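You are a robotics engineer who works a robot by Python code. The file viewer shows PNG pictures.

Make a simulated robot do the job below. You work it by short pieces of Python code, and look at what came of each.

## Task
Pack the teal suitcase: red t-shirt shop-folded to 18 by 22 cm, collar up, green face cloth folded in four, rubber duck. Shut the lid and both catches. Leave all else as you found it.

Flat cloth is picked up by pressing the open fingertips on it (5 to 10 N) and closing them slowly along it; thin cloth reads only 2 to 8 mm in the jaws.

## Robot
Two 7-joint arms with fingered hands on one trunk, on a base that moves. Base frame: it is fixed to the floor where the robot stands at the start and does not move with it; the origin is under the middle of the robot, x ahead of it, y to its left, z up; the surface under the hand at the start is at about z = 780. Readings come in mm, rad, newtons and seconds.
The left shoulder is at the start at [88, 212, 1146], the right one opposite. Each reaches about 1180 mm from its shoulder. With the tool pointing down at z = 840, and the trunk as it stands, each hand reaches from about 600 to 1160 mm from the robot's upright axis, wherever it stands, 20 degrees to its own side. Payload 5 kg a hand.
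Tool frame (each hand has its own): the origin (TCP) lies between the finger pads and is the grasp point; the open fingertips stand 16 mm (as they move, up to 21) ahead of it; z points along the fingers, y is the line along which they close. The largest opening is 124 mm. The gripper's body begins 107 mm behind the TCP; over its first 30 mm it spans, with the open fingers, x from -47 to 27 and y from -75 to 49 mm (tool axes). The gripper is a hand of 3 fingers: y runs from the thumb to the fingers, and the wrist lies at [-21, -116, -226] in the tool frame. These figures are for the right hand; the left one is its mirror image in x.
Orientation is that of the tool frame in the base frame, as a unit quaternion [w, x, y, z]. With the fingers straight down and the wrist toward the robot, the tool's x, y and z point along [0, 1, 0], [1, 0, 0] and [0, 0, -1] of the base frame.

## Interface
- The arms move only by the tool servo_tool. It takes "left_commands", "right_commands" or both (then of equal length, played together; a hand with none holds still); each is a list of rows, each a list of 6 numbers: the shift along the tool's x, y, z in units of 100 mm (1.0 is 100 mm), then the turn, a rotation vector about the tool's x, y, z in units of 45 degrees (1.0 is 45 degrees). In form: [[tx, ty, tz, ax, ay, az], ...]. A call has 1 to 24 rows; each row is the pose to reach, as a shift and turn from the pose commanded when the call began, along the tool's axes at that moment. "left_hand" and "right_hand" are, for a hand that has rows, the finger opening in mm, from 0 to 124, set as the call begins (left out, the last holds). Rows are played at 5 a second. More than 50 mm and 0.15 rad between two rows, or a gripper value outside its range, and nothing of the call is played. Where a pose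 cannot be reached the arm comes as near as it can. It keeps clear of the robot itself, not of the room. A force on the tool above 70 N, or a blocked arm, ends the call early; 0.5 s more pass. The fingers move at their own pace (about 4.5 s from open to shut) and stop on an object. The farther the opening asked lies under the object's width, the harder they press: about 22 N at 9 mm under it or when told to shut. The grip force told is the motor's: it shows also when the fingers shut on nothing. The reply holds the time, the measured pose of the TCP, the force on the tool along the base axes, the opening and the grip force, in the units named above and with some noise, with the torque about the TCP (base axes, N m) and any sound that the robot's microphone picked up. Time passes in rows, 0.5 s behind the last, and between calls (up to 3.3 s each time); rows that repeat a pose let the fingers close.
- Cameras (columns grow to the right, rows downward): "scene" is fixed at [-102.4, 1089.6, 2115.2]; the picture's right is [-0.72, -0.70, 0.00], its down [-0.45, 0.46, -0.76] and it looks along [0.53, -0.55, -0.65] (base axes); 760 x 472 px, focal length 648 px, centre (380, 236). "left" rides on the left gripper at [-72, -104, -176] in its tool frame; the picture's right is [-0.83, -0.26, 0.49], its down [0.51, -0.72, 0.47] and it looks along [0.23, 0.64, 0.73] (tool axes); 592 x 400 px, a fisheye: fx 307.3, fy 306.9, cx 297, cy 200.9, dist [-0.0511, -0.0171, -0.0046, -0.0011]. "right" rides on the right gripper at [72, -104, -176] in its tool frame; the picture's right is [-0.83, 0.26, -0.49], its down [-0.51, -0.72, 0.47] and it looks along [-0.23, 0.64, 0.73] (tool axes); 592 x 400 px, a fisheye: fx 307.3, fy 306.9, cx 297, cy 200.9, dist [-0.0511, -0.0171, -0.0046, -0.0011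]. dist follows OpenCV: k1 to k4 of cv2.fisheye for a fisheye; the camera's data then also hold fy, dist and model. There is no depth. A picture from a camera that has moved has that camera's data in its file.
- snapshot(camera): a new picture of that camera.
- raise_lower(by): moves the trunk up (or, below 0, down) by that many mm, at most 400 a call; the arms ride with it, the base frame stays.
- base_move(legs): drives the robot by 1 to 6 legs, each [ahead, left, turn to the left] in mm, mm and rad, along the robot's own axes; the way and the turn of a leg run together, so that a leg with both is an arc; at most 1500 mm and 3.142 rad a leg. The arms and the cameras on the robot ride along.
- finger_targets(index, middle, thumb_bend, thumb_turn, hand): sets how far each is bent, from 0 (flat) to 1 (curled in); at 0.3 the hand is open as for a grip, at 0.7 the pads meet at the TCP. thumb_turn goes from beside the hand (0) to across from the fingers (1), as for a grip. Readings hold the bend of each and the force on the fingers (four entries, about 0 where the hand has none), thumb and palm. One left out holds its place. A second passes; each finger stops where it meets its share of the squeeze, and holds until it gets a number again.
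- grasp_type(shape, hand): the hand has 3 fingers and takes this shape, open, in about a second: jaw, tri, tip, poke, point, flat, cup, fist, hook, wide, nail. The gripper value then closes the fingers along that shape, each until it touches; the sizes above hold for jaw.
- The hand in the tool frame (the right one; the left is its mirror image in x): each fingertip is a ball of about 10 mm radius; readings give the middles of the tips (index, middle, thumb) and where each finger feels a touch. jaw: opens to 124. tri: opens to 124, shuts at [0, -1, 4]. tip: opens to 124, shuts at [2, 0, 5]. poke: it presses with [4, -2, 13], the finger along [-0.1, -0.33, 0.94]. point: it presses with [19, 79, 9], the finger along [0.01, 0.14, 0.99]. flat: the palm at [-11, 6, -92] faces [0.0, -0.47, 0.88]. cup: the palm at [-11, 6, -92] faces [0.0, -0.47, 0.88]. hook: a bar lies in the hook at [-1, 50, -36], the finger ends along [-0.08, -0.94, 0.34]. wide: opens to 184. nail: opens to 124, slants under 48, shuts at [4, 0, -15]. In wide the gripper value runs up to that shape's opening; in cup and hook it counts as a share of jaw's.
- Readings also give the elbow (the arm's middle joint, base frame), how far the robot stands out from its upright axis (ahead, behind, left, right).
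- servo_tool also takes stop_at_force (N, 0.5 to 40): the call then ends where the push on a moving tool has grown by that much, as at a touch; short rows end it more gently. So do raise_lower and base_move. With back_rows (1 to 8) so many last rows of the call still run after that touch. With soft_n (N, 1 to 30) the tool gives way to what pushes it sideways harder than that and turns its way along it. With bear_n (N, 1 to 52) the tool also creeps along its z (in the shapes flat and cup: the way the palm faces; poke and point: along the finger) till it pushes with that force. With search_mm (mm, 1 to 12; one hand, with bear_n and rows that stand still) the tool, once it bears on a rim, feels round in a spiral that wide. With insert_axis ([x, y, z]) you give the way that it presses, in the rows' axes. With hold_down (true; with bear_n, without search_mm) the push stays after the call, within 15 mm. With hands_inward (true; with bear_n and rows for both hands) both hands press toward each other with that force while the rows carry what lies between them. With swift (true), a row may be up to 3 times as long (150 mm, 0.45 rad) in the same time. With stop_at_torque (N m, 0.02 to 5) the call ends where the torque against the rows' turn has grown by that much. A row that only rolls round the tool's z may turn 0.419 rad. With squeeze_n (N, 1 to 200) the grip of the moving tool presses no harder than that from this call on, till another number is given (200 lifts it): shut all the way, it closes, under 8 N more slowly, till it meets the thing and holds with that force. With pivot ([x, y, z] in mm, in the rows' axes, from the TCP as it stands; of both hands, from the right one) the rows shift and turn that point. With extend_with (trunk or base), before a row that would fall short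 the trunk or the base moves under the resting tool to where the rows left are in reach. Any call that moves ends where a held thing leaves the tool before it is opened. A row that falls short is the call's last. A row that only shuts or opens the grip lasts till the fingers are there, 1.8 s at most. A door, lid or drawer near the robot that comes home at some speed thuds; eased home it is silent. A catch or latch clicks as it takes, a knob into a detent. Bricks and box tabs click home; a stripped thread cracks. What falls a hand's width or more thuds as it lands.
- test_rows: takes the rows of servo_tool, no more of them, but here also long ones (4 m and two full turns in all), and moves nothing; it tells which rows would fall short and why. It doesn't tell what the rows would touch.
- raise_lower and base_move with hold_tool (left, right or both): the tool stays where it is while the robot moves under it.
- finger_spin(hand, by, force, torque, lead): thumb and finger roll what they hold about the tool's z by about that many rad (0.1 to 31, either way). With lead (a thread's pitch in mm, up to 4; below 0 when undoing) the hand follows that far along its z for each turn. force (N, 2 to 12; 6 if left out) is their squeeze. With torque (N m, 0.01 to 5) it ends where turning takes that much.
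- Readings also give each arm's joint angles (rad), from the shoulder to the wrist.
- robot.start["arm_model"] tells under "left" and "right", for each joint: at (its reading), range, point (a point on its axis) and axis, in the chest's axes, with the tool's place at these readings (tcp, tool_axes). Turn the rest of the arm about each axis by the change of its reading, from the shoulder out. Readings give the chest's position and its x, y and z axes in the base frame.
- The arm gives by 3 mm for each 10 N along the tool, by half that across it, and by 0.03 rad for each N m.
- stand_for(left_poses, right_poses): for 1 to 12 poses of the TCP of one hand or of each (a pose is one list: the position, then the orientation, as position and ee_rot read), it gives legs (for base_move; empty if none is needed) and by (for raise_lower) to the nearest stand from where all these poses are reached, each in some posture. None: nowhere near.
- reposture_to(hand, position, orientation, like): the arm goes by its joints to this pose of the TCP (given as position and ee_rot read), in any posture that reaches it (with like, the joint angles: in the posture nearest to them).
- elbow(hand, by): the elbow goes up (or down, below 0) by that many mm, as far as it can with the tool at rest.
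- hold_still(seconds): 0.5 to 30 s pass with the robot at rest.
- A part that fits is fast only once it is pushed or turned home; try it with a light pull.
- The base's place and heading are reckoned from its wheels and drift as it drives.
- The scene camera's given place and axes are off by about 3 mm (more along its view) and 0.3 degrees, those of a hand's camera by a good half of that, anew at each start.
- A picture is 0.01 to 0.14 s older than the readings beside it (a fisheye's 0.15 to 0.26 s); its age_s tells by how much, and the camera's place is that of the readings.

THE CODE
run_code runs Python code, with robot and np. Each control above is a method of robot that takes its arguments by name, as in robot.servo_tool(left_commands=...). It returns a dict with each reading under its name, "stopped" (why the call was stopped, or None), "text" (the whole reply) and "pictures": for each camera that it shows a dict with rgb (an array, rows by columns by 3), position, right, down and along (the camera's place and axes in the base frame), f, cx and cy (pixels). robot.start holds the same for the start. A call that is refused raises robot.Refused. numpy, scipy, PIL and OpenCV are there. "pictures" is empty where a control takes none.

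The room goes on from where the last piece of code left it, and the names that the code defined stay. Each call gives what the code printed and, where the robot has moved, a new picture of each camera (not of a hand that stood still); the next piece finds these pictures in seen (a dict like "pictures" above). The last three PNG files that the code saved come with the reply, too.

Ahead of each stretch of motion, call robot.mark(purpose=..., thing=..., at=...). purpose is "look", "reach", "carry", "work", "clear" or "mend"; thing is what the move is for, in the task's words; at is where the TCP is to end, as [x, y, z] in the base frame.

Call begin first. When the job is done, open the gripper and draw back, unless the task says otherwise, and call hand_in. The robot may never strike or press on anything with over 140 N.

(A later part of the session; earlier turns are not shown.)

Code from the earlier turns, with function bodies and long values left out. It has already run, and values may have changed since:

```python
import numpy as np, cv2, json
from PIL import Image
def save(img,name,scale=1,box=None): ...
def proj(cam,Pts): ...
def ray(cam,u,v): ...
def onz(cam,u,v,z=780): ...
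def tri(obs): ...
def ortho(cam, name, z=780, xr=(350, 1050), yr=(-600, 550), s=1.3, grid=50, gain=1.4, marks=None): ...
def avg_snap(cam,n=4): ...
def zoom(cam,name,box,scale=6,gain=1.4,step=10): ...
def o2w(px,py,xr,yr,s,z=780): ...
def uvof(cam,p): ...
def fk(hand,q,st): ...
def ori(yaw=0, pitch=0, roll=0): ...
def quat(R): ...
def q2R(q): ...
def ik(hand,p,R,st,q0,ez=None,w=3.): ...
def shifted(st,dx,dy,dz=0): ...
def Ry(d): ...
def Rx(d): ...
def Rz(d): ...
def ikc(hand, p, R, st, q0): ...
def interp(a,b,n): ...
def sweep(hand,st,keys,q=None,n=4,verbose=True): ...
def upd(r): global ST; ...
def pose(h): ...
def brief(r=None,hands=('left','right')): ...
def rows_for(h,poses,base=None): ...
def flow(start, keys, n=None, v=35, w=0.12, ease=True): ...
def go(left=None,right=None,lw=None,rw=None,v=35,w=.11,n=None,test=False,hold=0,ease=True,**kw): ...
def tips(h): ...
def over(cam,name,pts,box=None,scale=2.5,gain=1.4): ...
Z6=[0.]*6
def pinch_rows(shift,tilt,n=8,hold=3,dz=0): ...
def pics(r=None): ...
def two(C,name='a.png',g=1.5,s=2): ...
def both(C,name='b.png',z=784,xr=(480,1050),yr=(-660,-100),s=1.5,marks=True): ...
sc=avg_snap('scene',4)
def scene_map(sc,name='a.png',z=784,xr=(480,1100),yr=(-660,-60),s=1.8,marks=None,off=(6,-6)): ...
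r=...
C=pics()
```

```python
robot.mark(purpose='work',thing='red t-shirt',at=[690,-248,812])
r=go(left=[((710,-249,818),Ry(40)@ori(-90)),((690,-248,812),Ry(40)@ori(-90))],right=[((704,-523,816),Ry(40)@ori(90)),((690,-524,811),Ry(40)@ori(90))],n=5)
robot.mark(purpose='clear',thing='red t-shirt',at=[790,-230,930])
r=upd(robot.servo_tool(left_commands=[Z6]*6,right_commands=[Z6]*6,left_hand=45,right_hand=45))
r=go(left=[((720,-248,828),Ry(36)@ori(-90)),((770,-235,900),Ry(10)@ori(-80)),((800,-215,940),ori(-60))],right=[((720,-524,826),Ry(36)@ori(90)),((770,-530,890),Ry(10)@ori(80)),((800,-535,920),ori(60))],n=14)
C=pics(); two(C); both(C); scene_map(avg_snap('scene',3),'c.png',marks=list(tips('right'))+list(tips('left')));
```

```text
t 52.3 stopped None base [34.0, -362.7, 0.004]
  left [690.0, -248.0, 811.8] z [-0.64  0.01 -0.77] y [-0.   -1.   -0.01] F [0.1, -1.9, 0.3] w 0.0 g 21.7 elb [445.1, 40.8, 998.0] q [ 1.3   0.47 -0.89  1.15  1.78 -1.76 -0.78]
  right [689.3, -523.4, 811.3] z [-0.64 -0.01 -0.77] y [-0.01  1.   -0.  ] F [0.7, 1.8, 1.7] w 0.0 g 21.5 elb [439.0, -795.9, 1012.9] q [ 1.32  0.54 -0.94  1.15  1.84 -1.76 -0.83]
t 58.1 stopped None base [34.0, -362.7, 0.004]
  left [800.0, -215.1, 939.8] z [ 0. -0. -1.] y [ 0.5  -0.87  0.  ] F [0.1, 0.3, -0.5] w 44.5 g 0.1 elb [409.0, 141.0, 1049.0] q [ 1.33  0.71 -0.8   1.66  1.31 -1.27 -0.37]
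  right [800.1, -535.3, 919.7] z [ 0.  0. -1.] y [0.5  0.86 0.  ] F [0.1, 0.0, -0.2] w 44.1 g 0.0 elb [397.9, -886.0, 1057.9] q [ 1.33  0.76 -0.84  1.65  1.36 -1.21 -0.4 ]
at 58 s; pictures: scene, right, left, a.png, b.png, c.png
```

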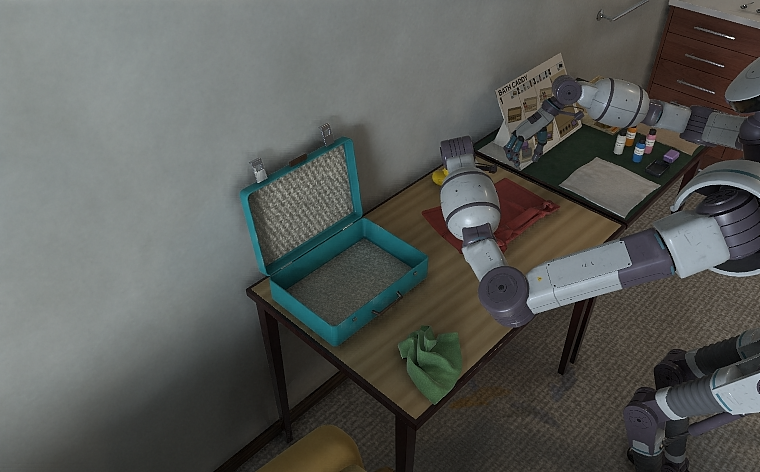

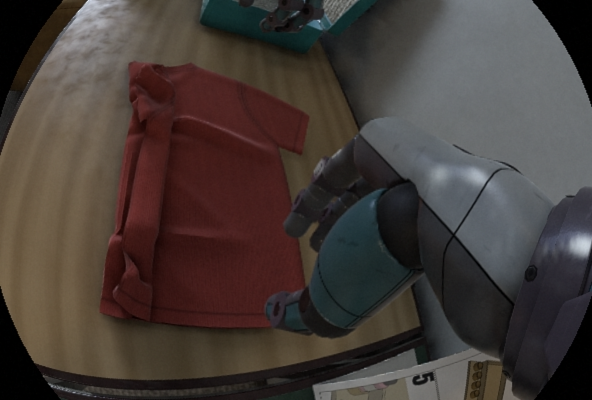

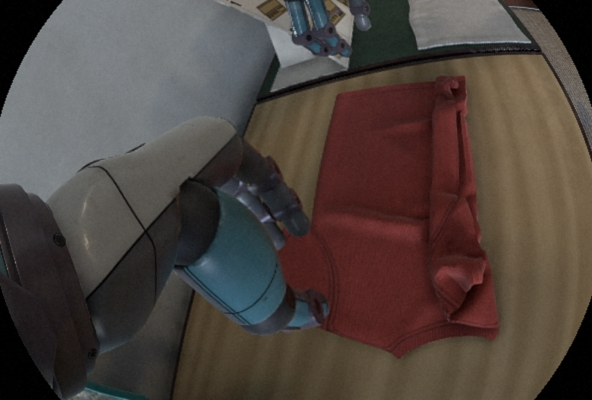

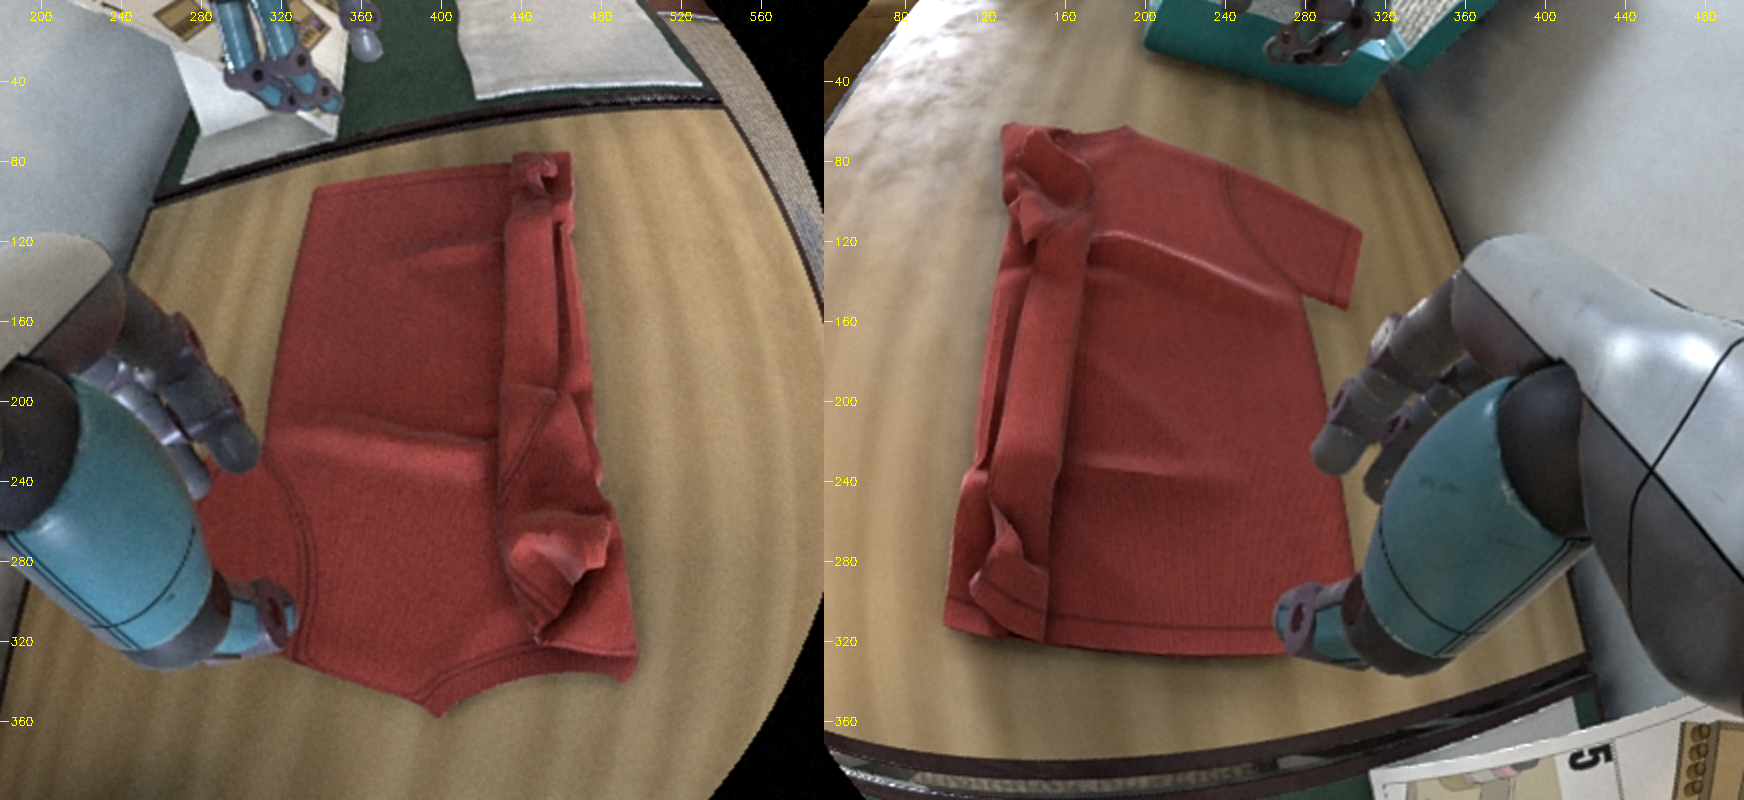

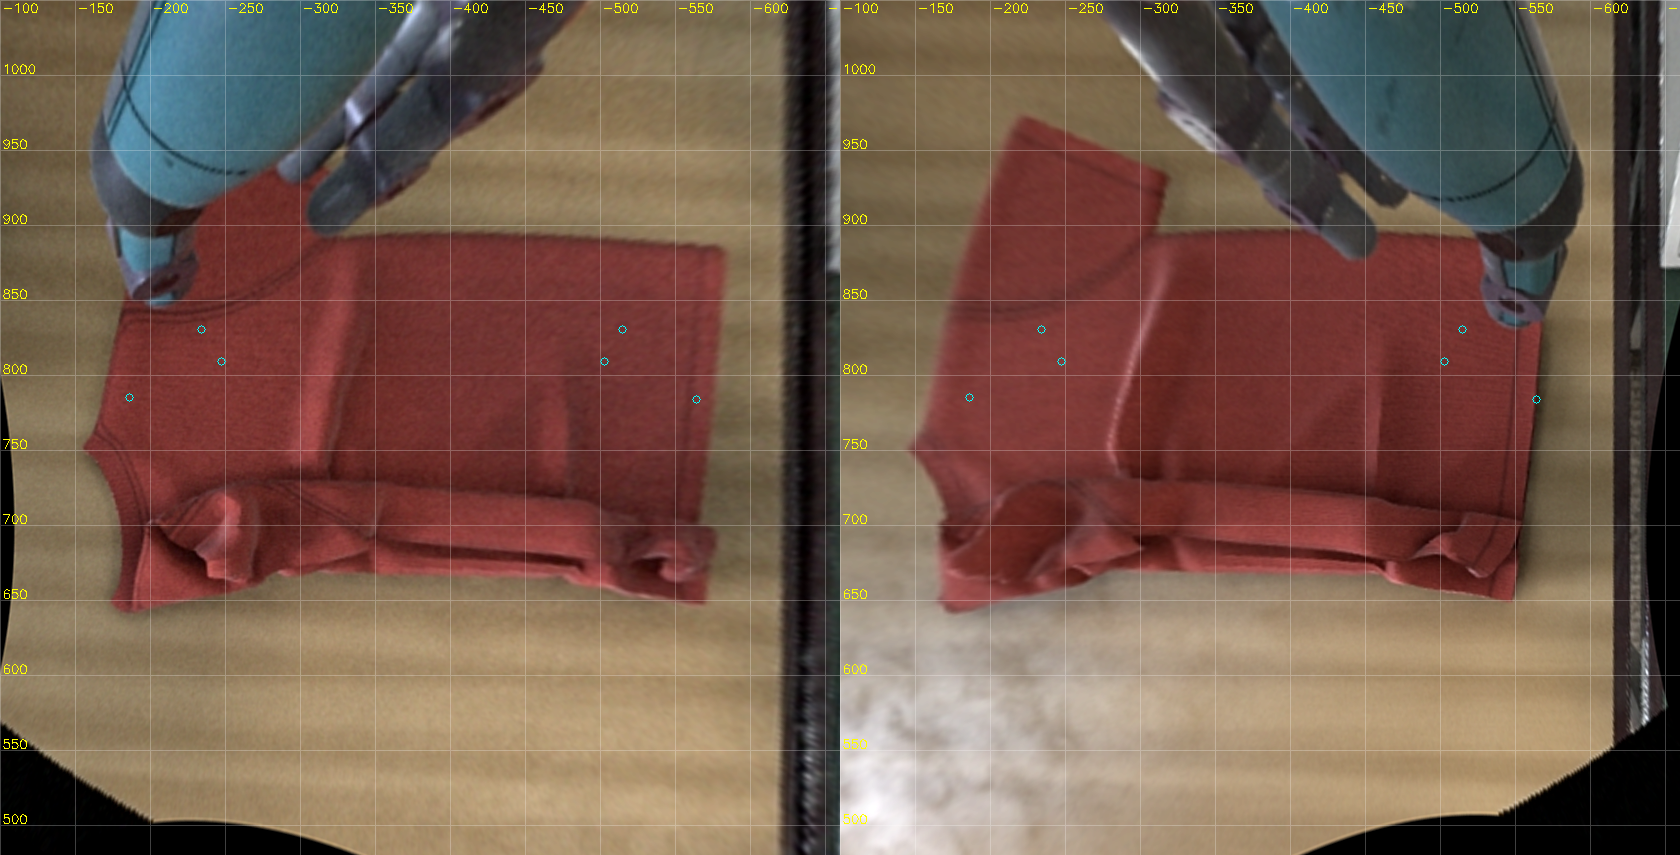

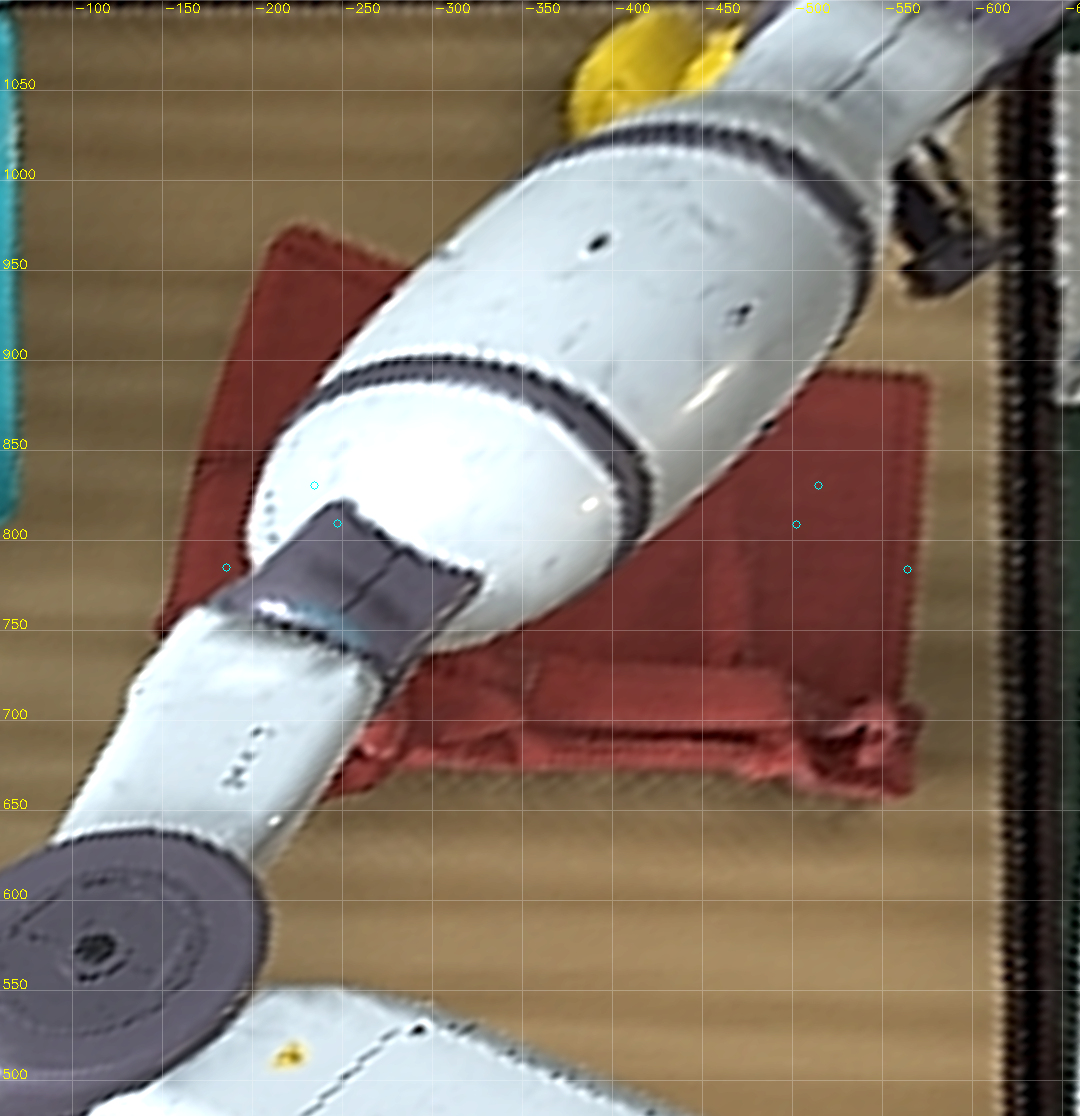

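```python
L5=avg_snap('left',4);R5=avg_snap('right',4)
a=zoom(L5,None,(410,60,510,200),8,1.9); b=zoom(R5,None,(80,200,180,340),8,1.9); Image.fromarray(np.hstack([a,b])).save('a.png')
a=zoom(L5,None,(410,180,520,350),7,1.9); b=zoom(R5,None,(100,40,210,210),7,1.9); Image.fromarray(np.hstack([a,b])).save('b.png')
```

```text
at 58 s; pictures: a.png, b.png
```

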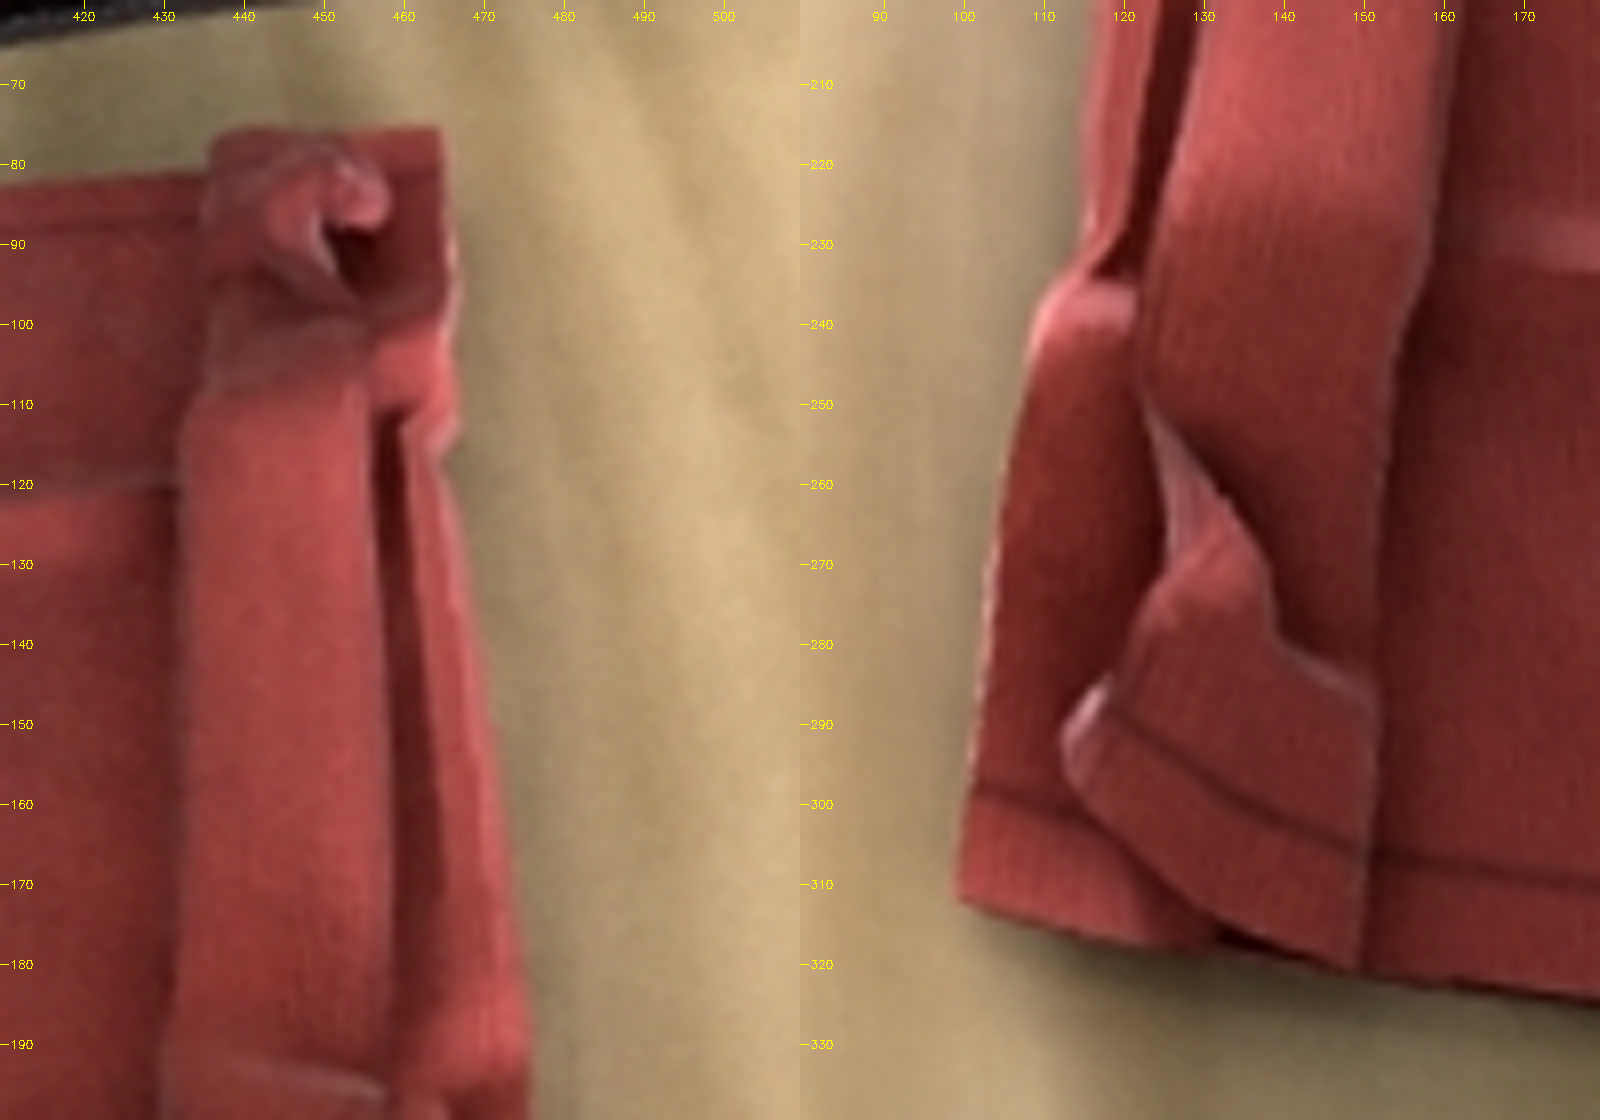

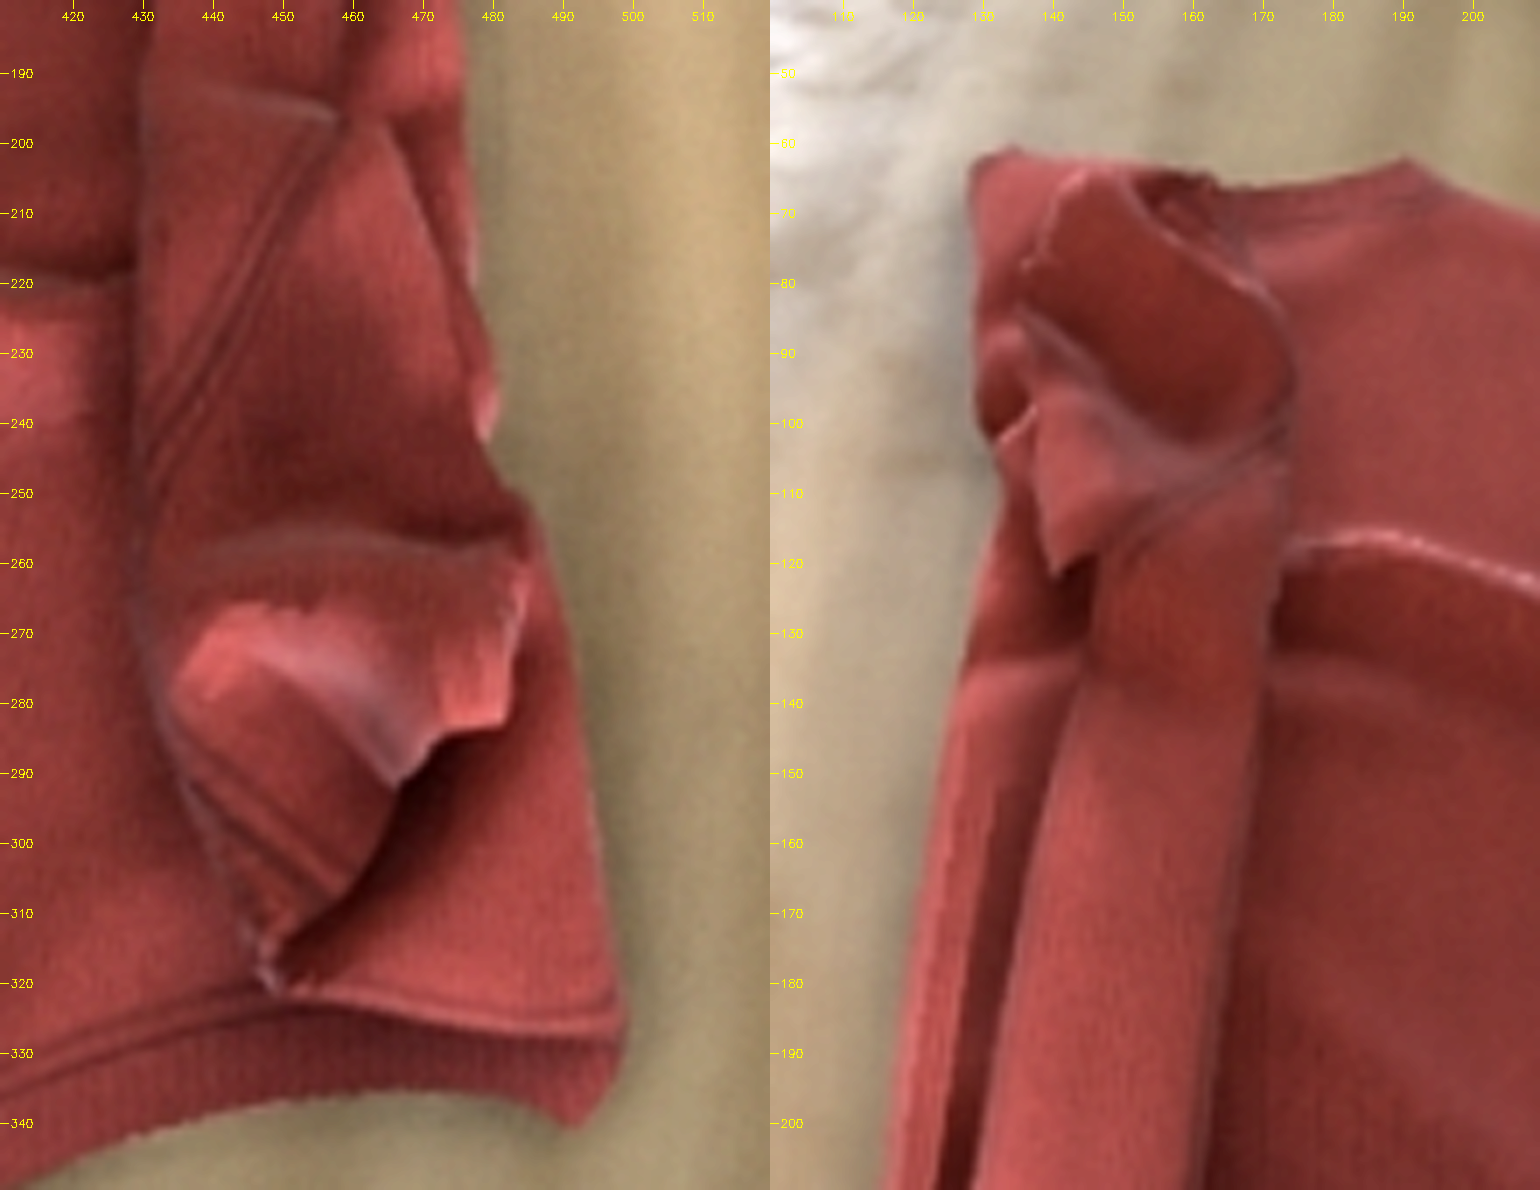

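```python
for n,a,b in [('hem corner',(457,84),(113,292)),('hem ridge',(449,85),(127,271)),('hem fold',(464.5,75.5),(99,312)),('hem rev',(436,77),(149,320)),('collarF',(398,357),(190.5,62)),('collarN',(491,340),(134,61)),
              ('pit',(458,197),(146,122)),('slv a',(481,283),(143,65)),('slv b',(484,260),(136,79)),('slv c',(466,291),(148,64)),('slv peak',(445,271),(166,80)),('slv low',(464,196),(141,121))]:
    print(n,tri([(L5,*a),(R5,*b)]))
```

```text
hem corner (array([ 666.2, -529.6,  801.3]), array([0.7, 0.7]))
hem ridge (array([ 680.9, -512.1,  816.4]), array([1.6, 1.6]))
hem fold (array([ 649.5, -549.9,  799.9]), array([1.1, 1.1]))
hem rev (array([ 699.4, -555.5,  800.3]), array([2.1, 2.1]))
collarF (array([ 749.5, -157.4,  792.6]), array([0.9, 0.9]))
collarN (array([ 650.1, -174.5,  789.5]), array([0.1, 0.1]))
pit (array([ 691.6, -329.1,  813.6]), array([0.5, 0.5]))
slv a (array([ 669.2, -229. ,  824.4]), array([0.7, 0.7]))
slv b (array([ 665.1, -254. ,  817.3]), array([0.1, 0.1]))
slv c (array([ 680.3, -222.6,  822.5]), array([3.4, 3.4]))
slv peak (array([ 708.3, -245.6,  815.7]), array([1.4, 1.4]))
slv low (array([ 684.6, -329.2,  814.5]), array([0.7, 0.7]))
at 58 s; pictures: none, as the robot has not moved
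```

```python
robot.mark(purpose='mend',thing='red t-shirt',at=[682,-240,818])
RL=Ry(-15)@ori(-90,1.5); RR=Ry(-28)@ori(90,3)
r=go(left=[((690,-238,875),Ry(-12)@ori(-85)),((682,-240,845),RL),((682,-240,818),RL)],right=[((692,-518,870),Ry(-22)@ori(85)),((683,-516,840),RR),((683,-516,812),RR)],lw=48,rw=42,n=13)
C=pics(); two(C); print(tips('left'),tips('right'))
```

```text
t 61.9 stopped None base [34.0, -362.7, 0.004]
  left [681.6, -239.5, 818.2] z [ 0.26 -0.03 -0.97] y [-0.01 -1.    0.03] F [0.0, 0.3, -0.3] w 47.3 g 0.1 elb [320.0, 180.9, 1001.8] q [ 1.07  0.82 -0.85  1.9   1.33 -1.06 -0.92]
  right [683.7, -515.6, 811.8] z [ 0.47  0.05 -0.88] y [-0.03  1.    0.05] F [-0.5, 0.2, -0.3] w 40.9 g 0.0 elb [280.9, -950.0, 1029.9] q [ 1.02  0.96 -0.9   1.98  1.27 -0.78 -1.02]
[[ 675.33 -273.12  812.16]
 [ 698.01 -272.33  818.3 ]
 [ 682.93 -205.11  813.68]] [[ 676.95 -484.31  804.76]
 [ 698.87 -484.84  817.87]
 [ 686.51 -547.14  806.79]]
at 62 s; pictures: scene, right, left, a.png
```

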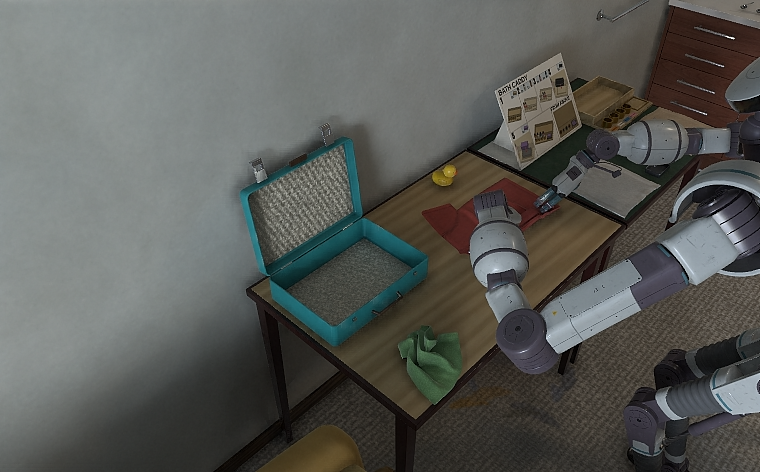

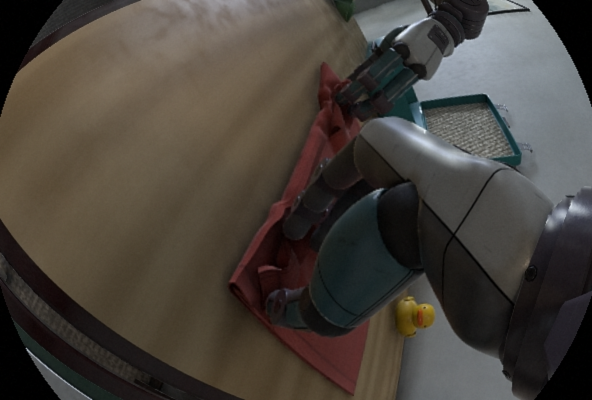

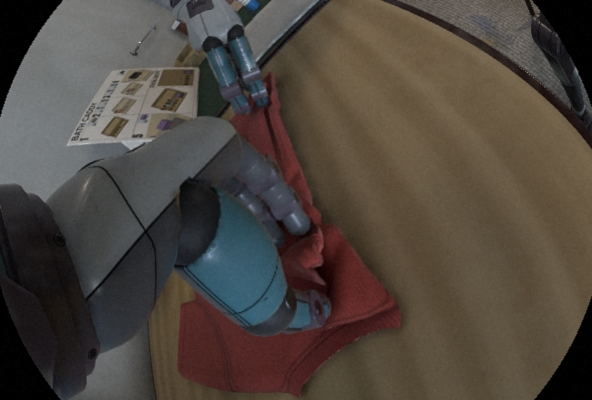

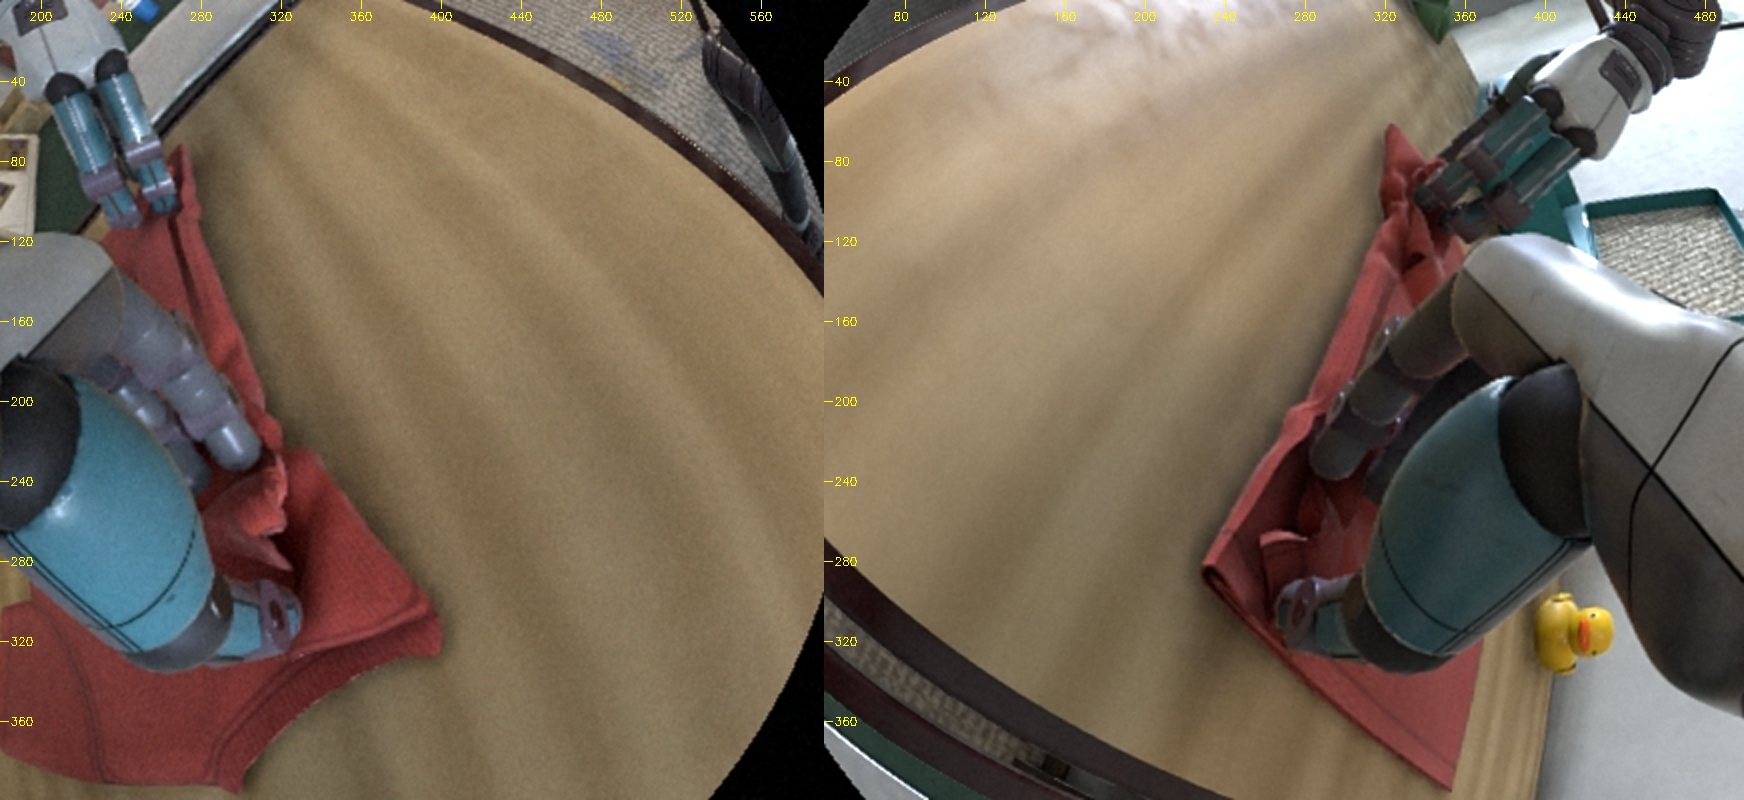

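```python
robot.mark(purpose='mend',thing='red t-shirt',at=[560,-232,865])
r=go(left=[((682,-240,815),RL)],right=[((683,-516,810),RR)],lw=0,rw=0,n=2,hold=8)
print(r['left_fingertips'],r['right_fingertips'])
r=go(left=[((662,-238,858),Ry(-5)@ori(-90)),((610,-234,878),Ry(10)@ori(-90)),((565,-232,868),Ry(20)@ori(-90))],right=[((665,-516,840),RR),((620,-513,846),RR),((572,-510,810),RR)],n=12)
print(r['left_fingertips'],r['right_fingertips'])
C=pics(); two(C); both(C,xr=(440,1010)); scene_map(avg_snap('scene',3),'c.png',marks=list(tips('right'))+list(tips('left')));
```

```text
t 64.5 stopped None base [34.0, -362.7, 0.004]
  left [682.2, -240.5, 815.2] z [ 0.26 -0.03 -0.97] y [-0.01 -1.    0.03] F [-0.7, -0.8, 1.1] w 0.0 g 22.0 elb [320.0, 179.0, 1000.0] q [ 1.07  0.82 -0.85  1.89  1.32 -1.06 -0.92]
  right [683.2, -516.8, 810.2] z [ 0.47  0.05 -0.88] y [-0.03  1.    0.05] F [-0.1, 0.4, 0.7] w 0.0 g 22.2 elb [280.0, -949.8, 1029.9] q [ 1.01  0.96 -0.9   1.98  1.27 -0.78 -1.02]
[[-3.1, 7.1, 5.9], [14.8, 5.6, 4.2], [2.0, -13.9, 5.5]] [[13.8, 2.0, 3.9], [-15.0, 0.9, 1.9], [-2.7, -7.9, 3.6]]
t 67.5 stopped None base [34.0, -362.7, 0.004]
  left [565.3, -232.6, 867.4] z [-0.34 -0.   -0.94] y [ 0. -1. -0.] F [-0.3, -0.1, -0.7] w 0.0 g 22.1 elb [339.0, 183.1, 1021.1] q [ 1.15  0.83 -0.87  1.89  1.72 -1.44 -0.62]
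  right [572.1, -509.2, 809.9] z [ 0.47  0.05 -0.88] y [-0.02  1.    0.04] F [-0.2, 0.2, 0.2] w 0.0 g 22.5 elb [220.0, -987.1, 1053.0] q [ 0.86  1.1  -0.91  2.24  1.04 -0.7  -0.8 ]
[[-12.7, 3.0, 5.4], [14.8, 5.6, 4.2], [2.4, -12.2, 4.8]] [[14.3, -1.2, 3.7], [-16.0, 1.3, 3.2], [-2.8, -6.6, 2.8]]
at 68 s; pictures: scene, right, left, a.png, b.png, c.png
```

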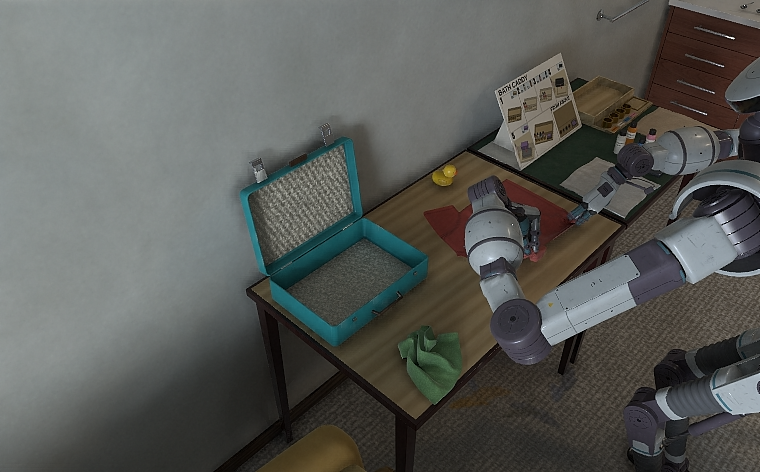

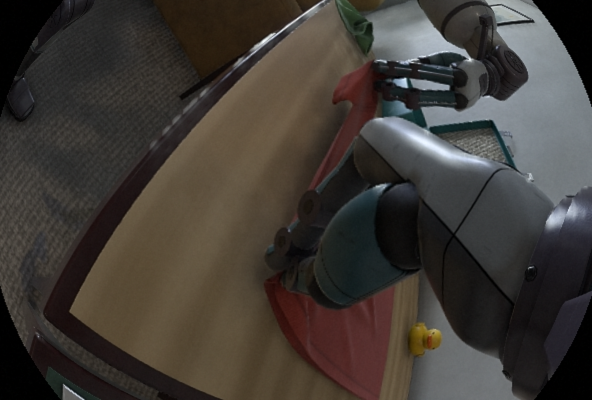

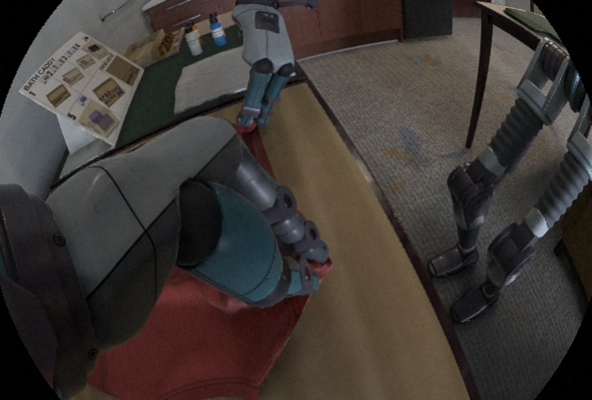

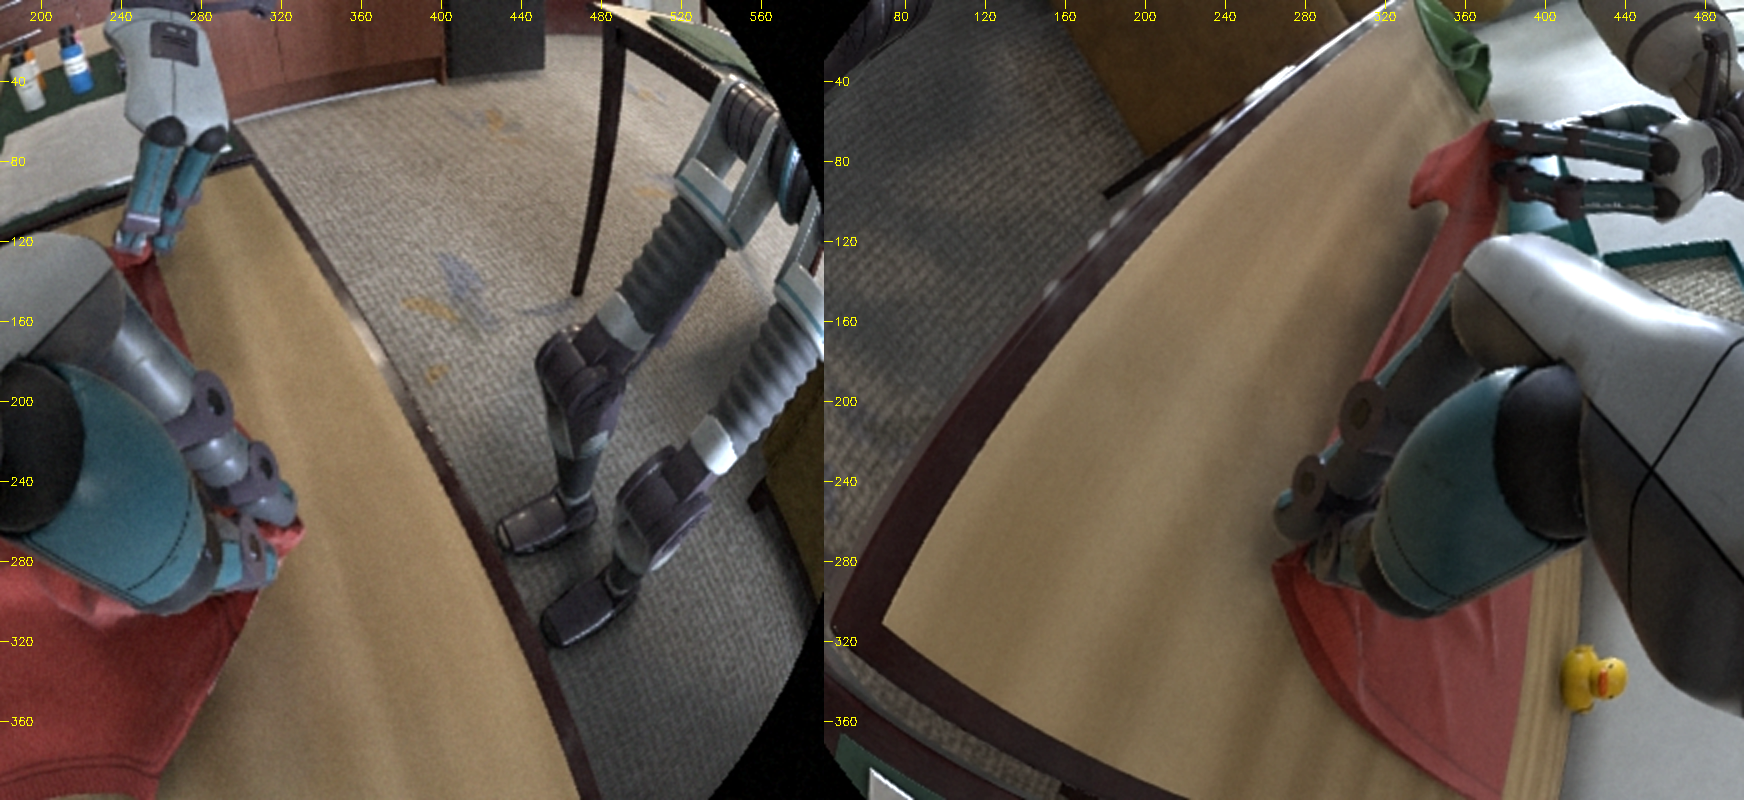

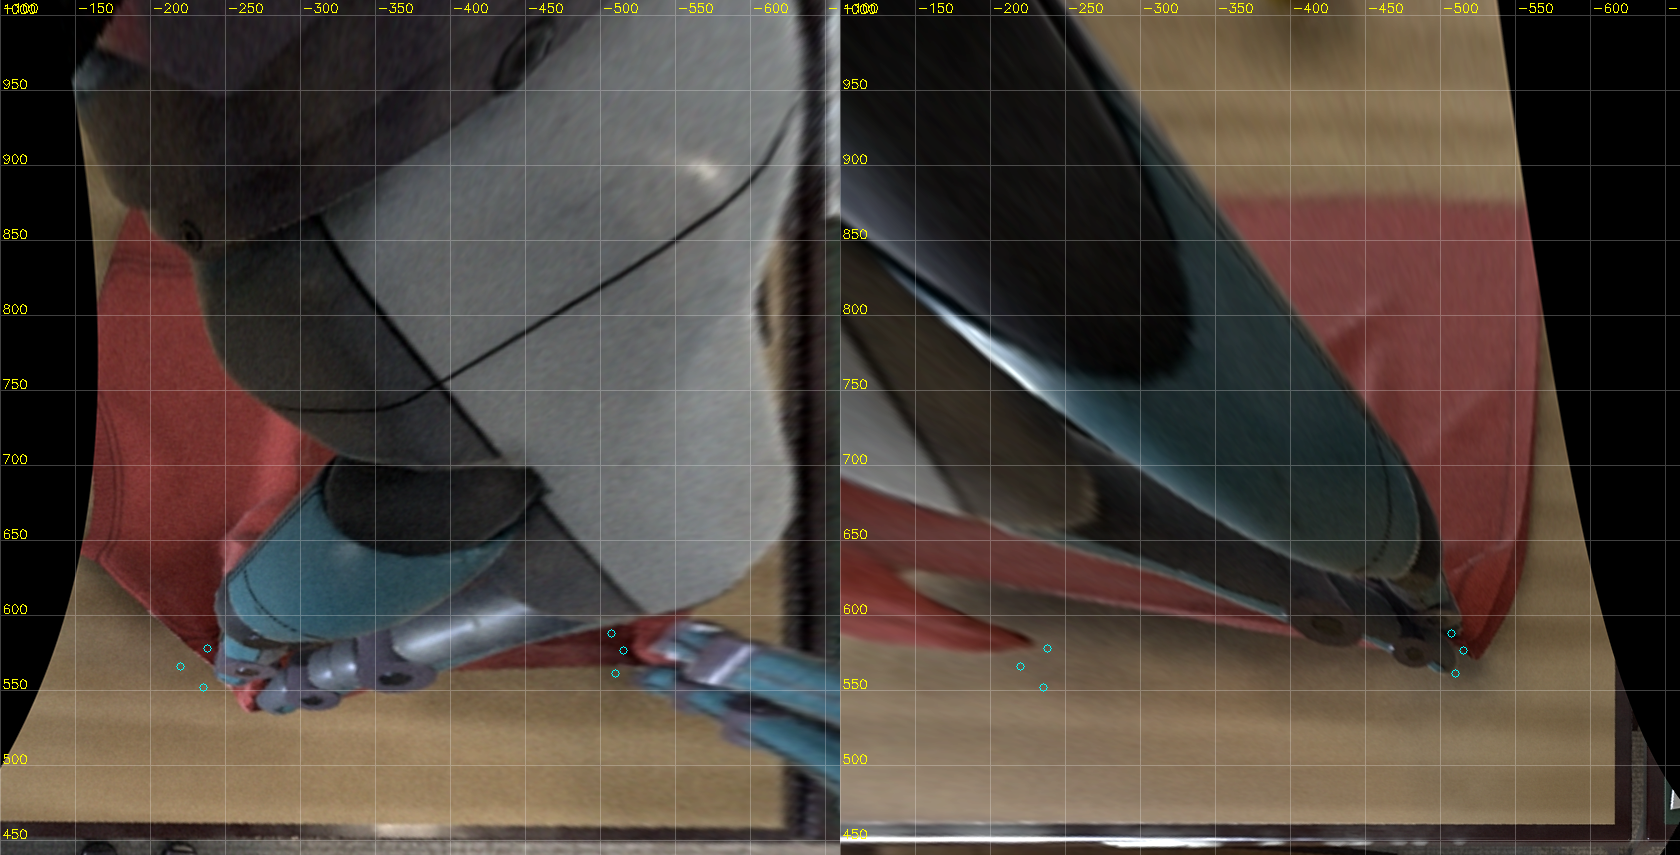

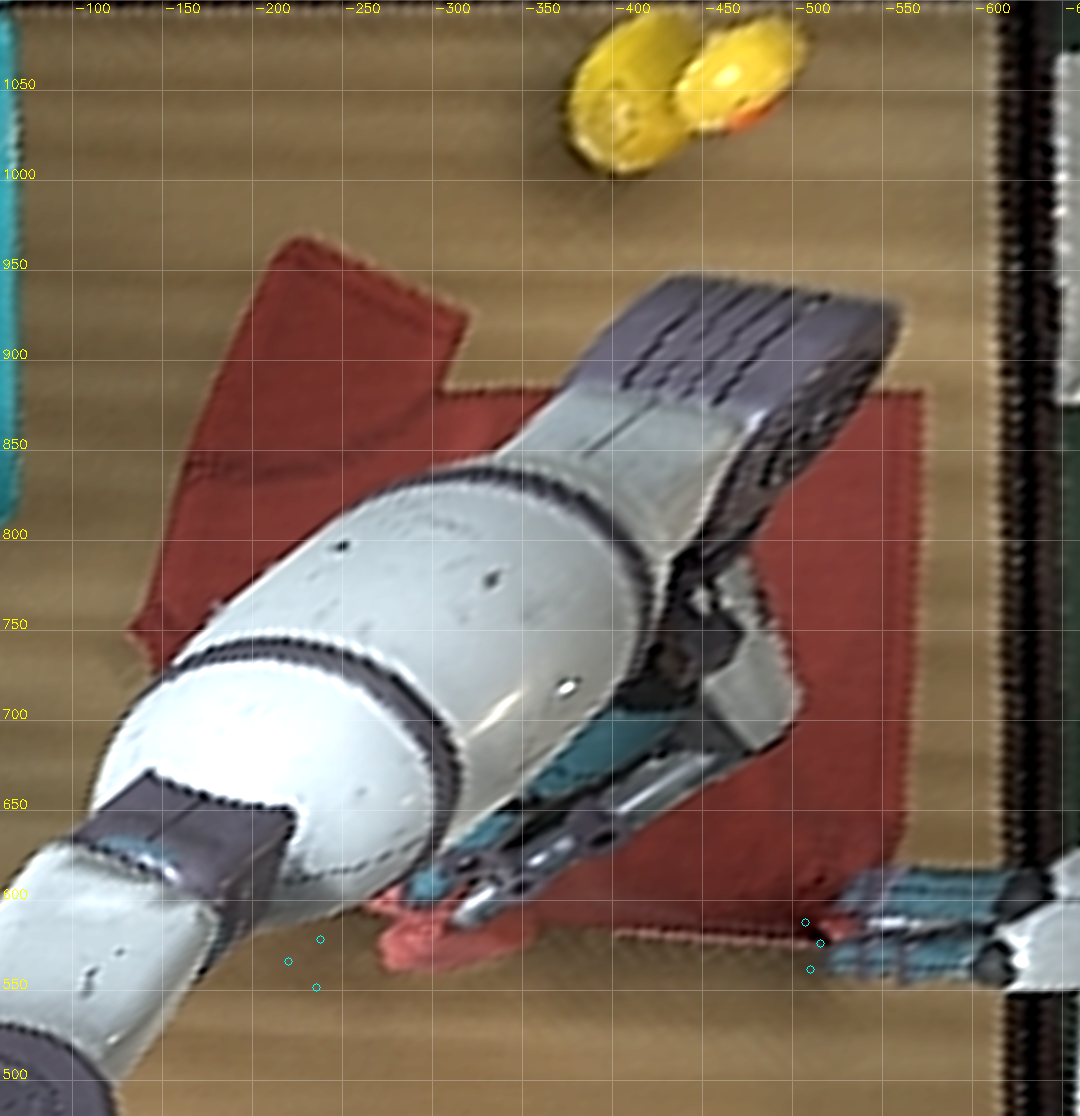

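```python
robot.mark(purpose='mend',thing='red t-shirt',at=[445,-228,806])
r=go(left=[((490,-230,860),Ry(20)@ori(-90)),((440,-228,835),Ry(15)@ori(-90)),((440,-228,806),Ry(5)@ori(-90))],right=[((515,-510,812),Ry(-18)@ori(90)),((476,-510,806),Ry(-8)@ori(90)),((472,-510,803),Ry(-5)@ori(90))],n=10)
C=pics(); two(C)
```

```text
t 70.3 stopped None base [34.0, -362.7, 0.004]
  left [439.7, -227.6, 806.4] z [-0.08 -0.   -1.  ] y [ 0. -1. -0.] F [-0.1, 0.2, 0.5] w 0.0 g 21.9 elb [226.0, 251.0, 1038.0] q [ 0.87  1.05 -0.89  2.28  1.4  -1.09 -0.61]
  right [471.9, -509.3, 802.2] z [ 0.08  0.   -1.  ] y [-0.01  1.    0.  ] F [0.4, 0.2, 0.7] w 0.0 g 21.3 elb [224.0, -989.9, 1060.2] q [ 0.89  1.11 -0.94  2.28  1.3  -0.96 -0.68]
at 70 s; pictures: scene, right, left, a.png
```

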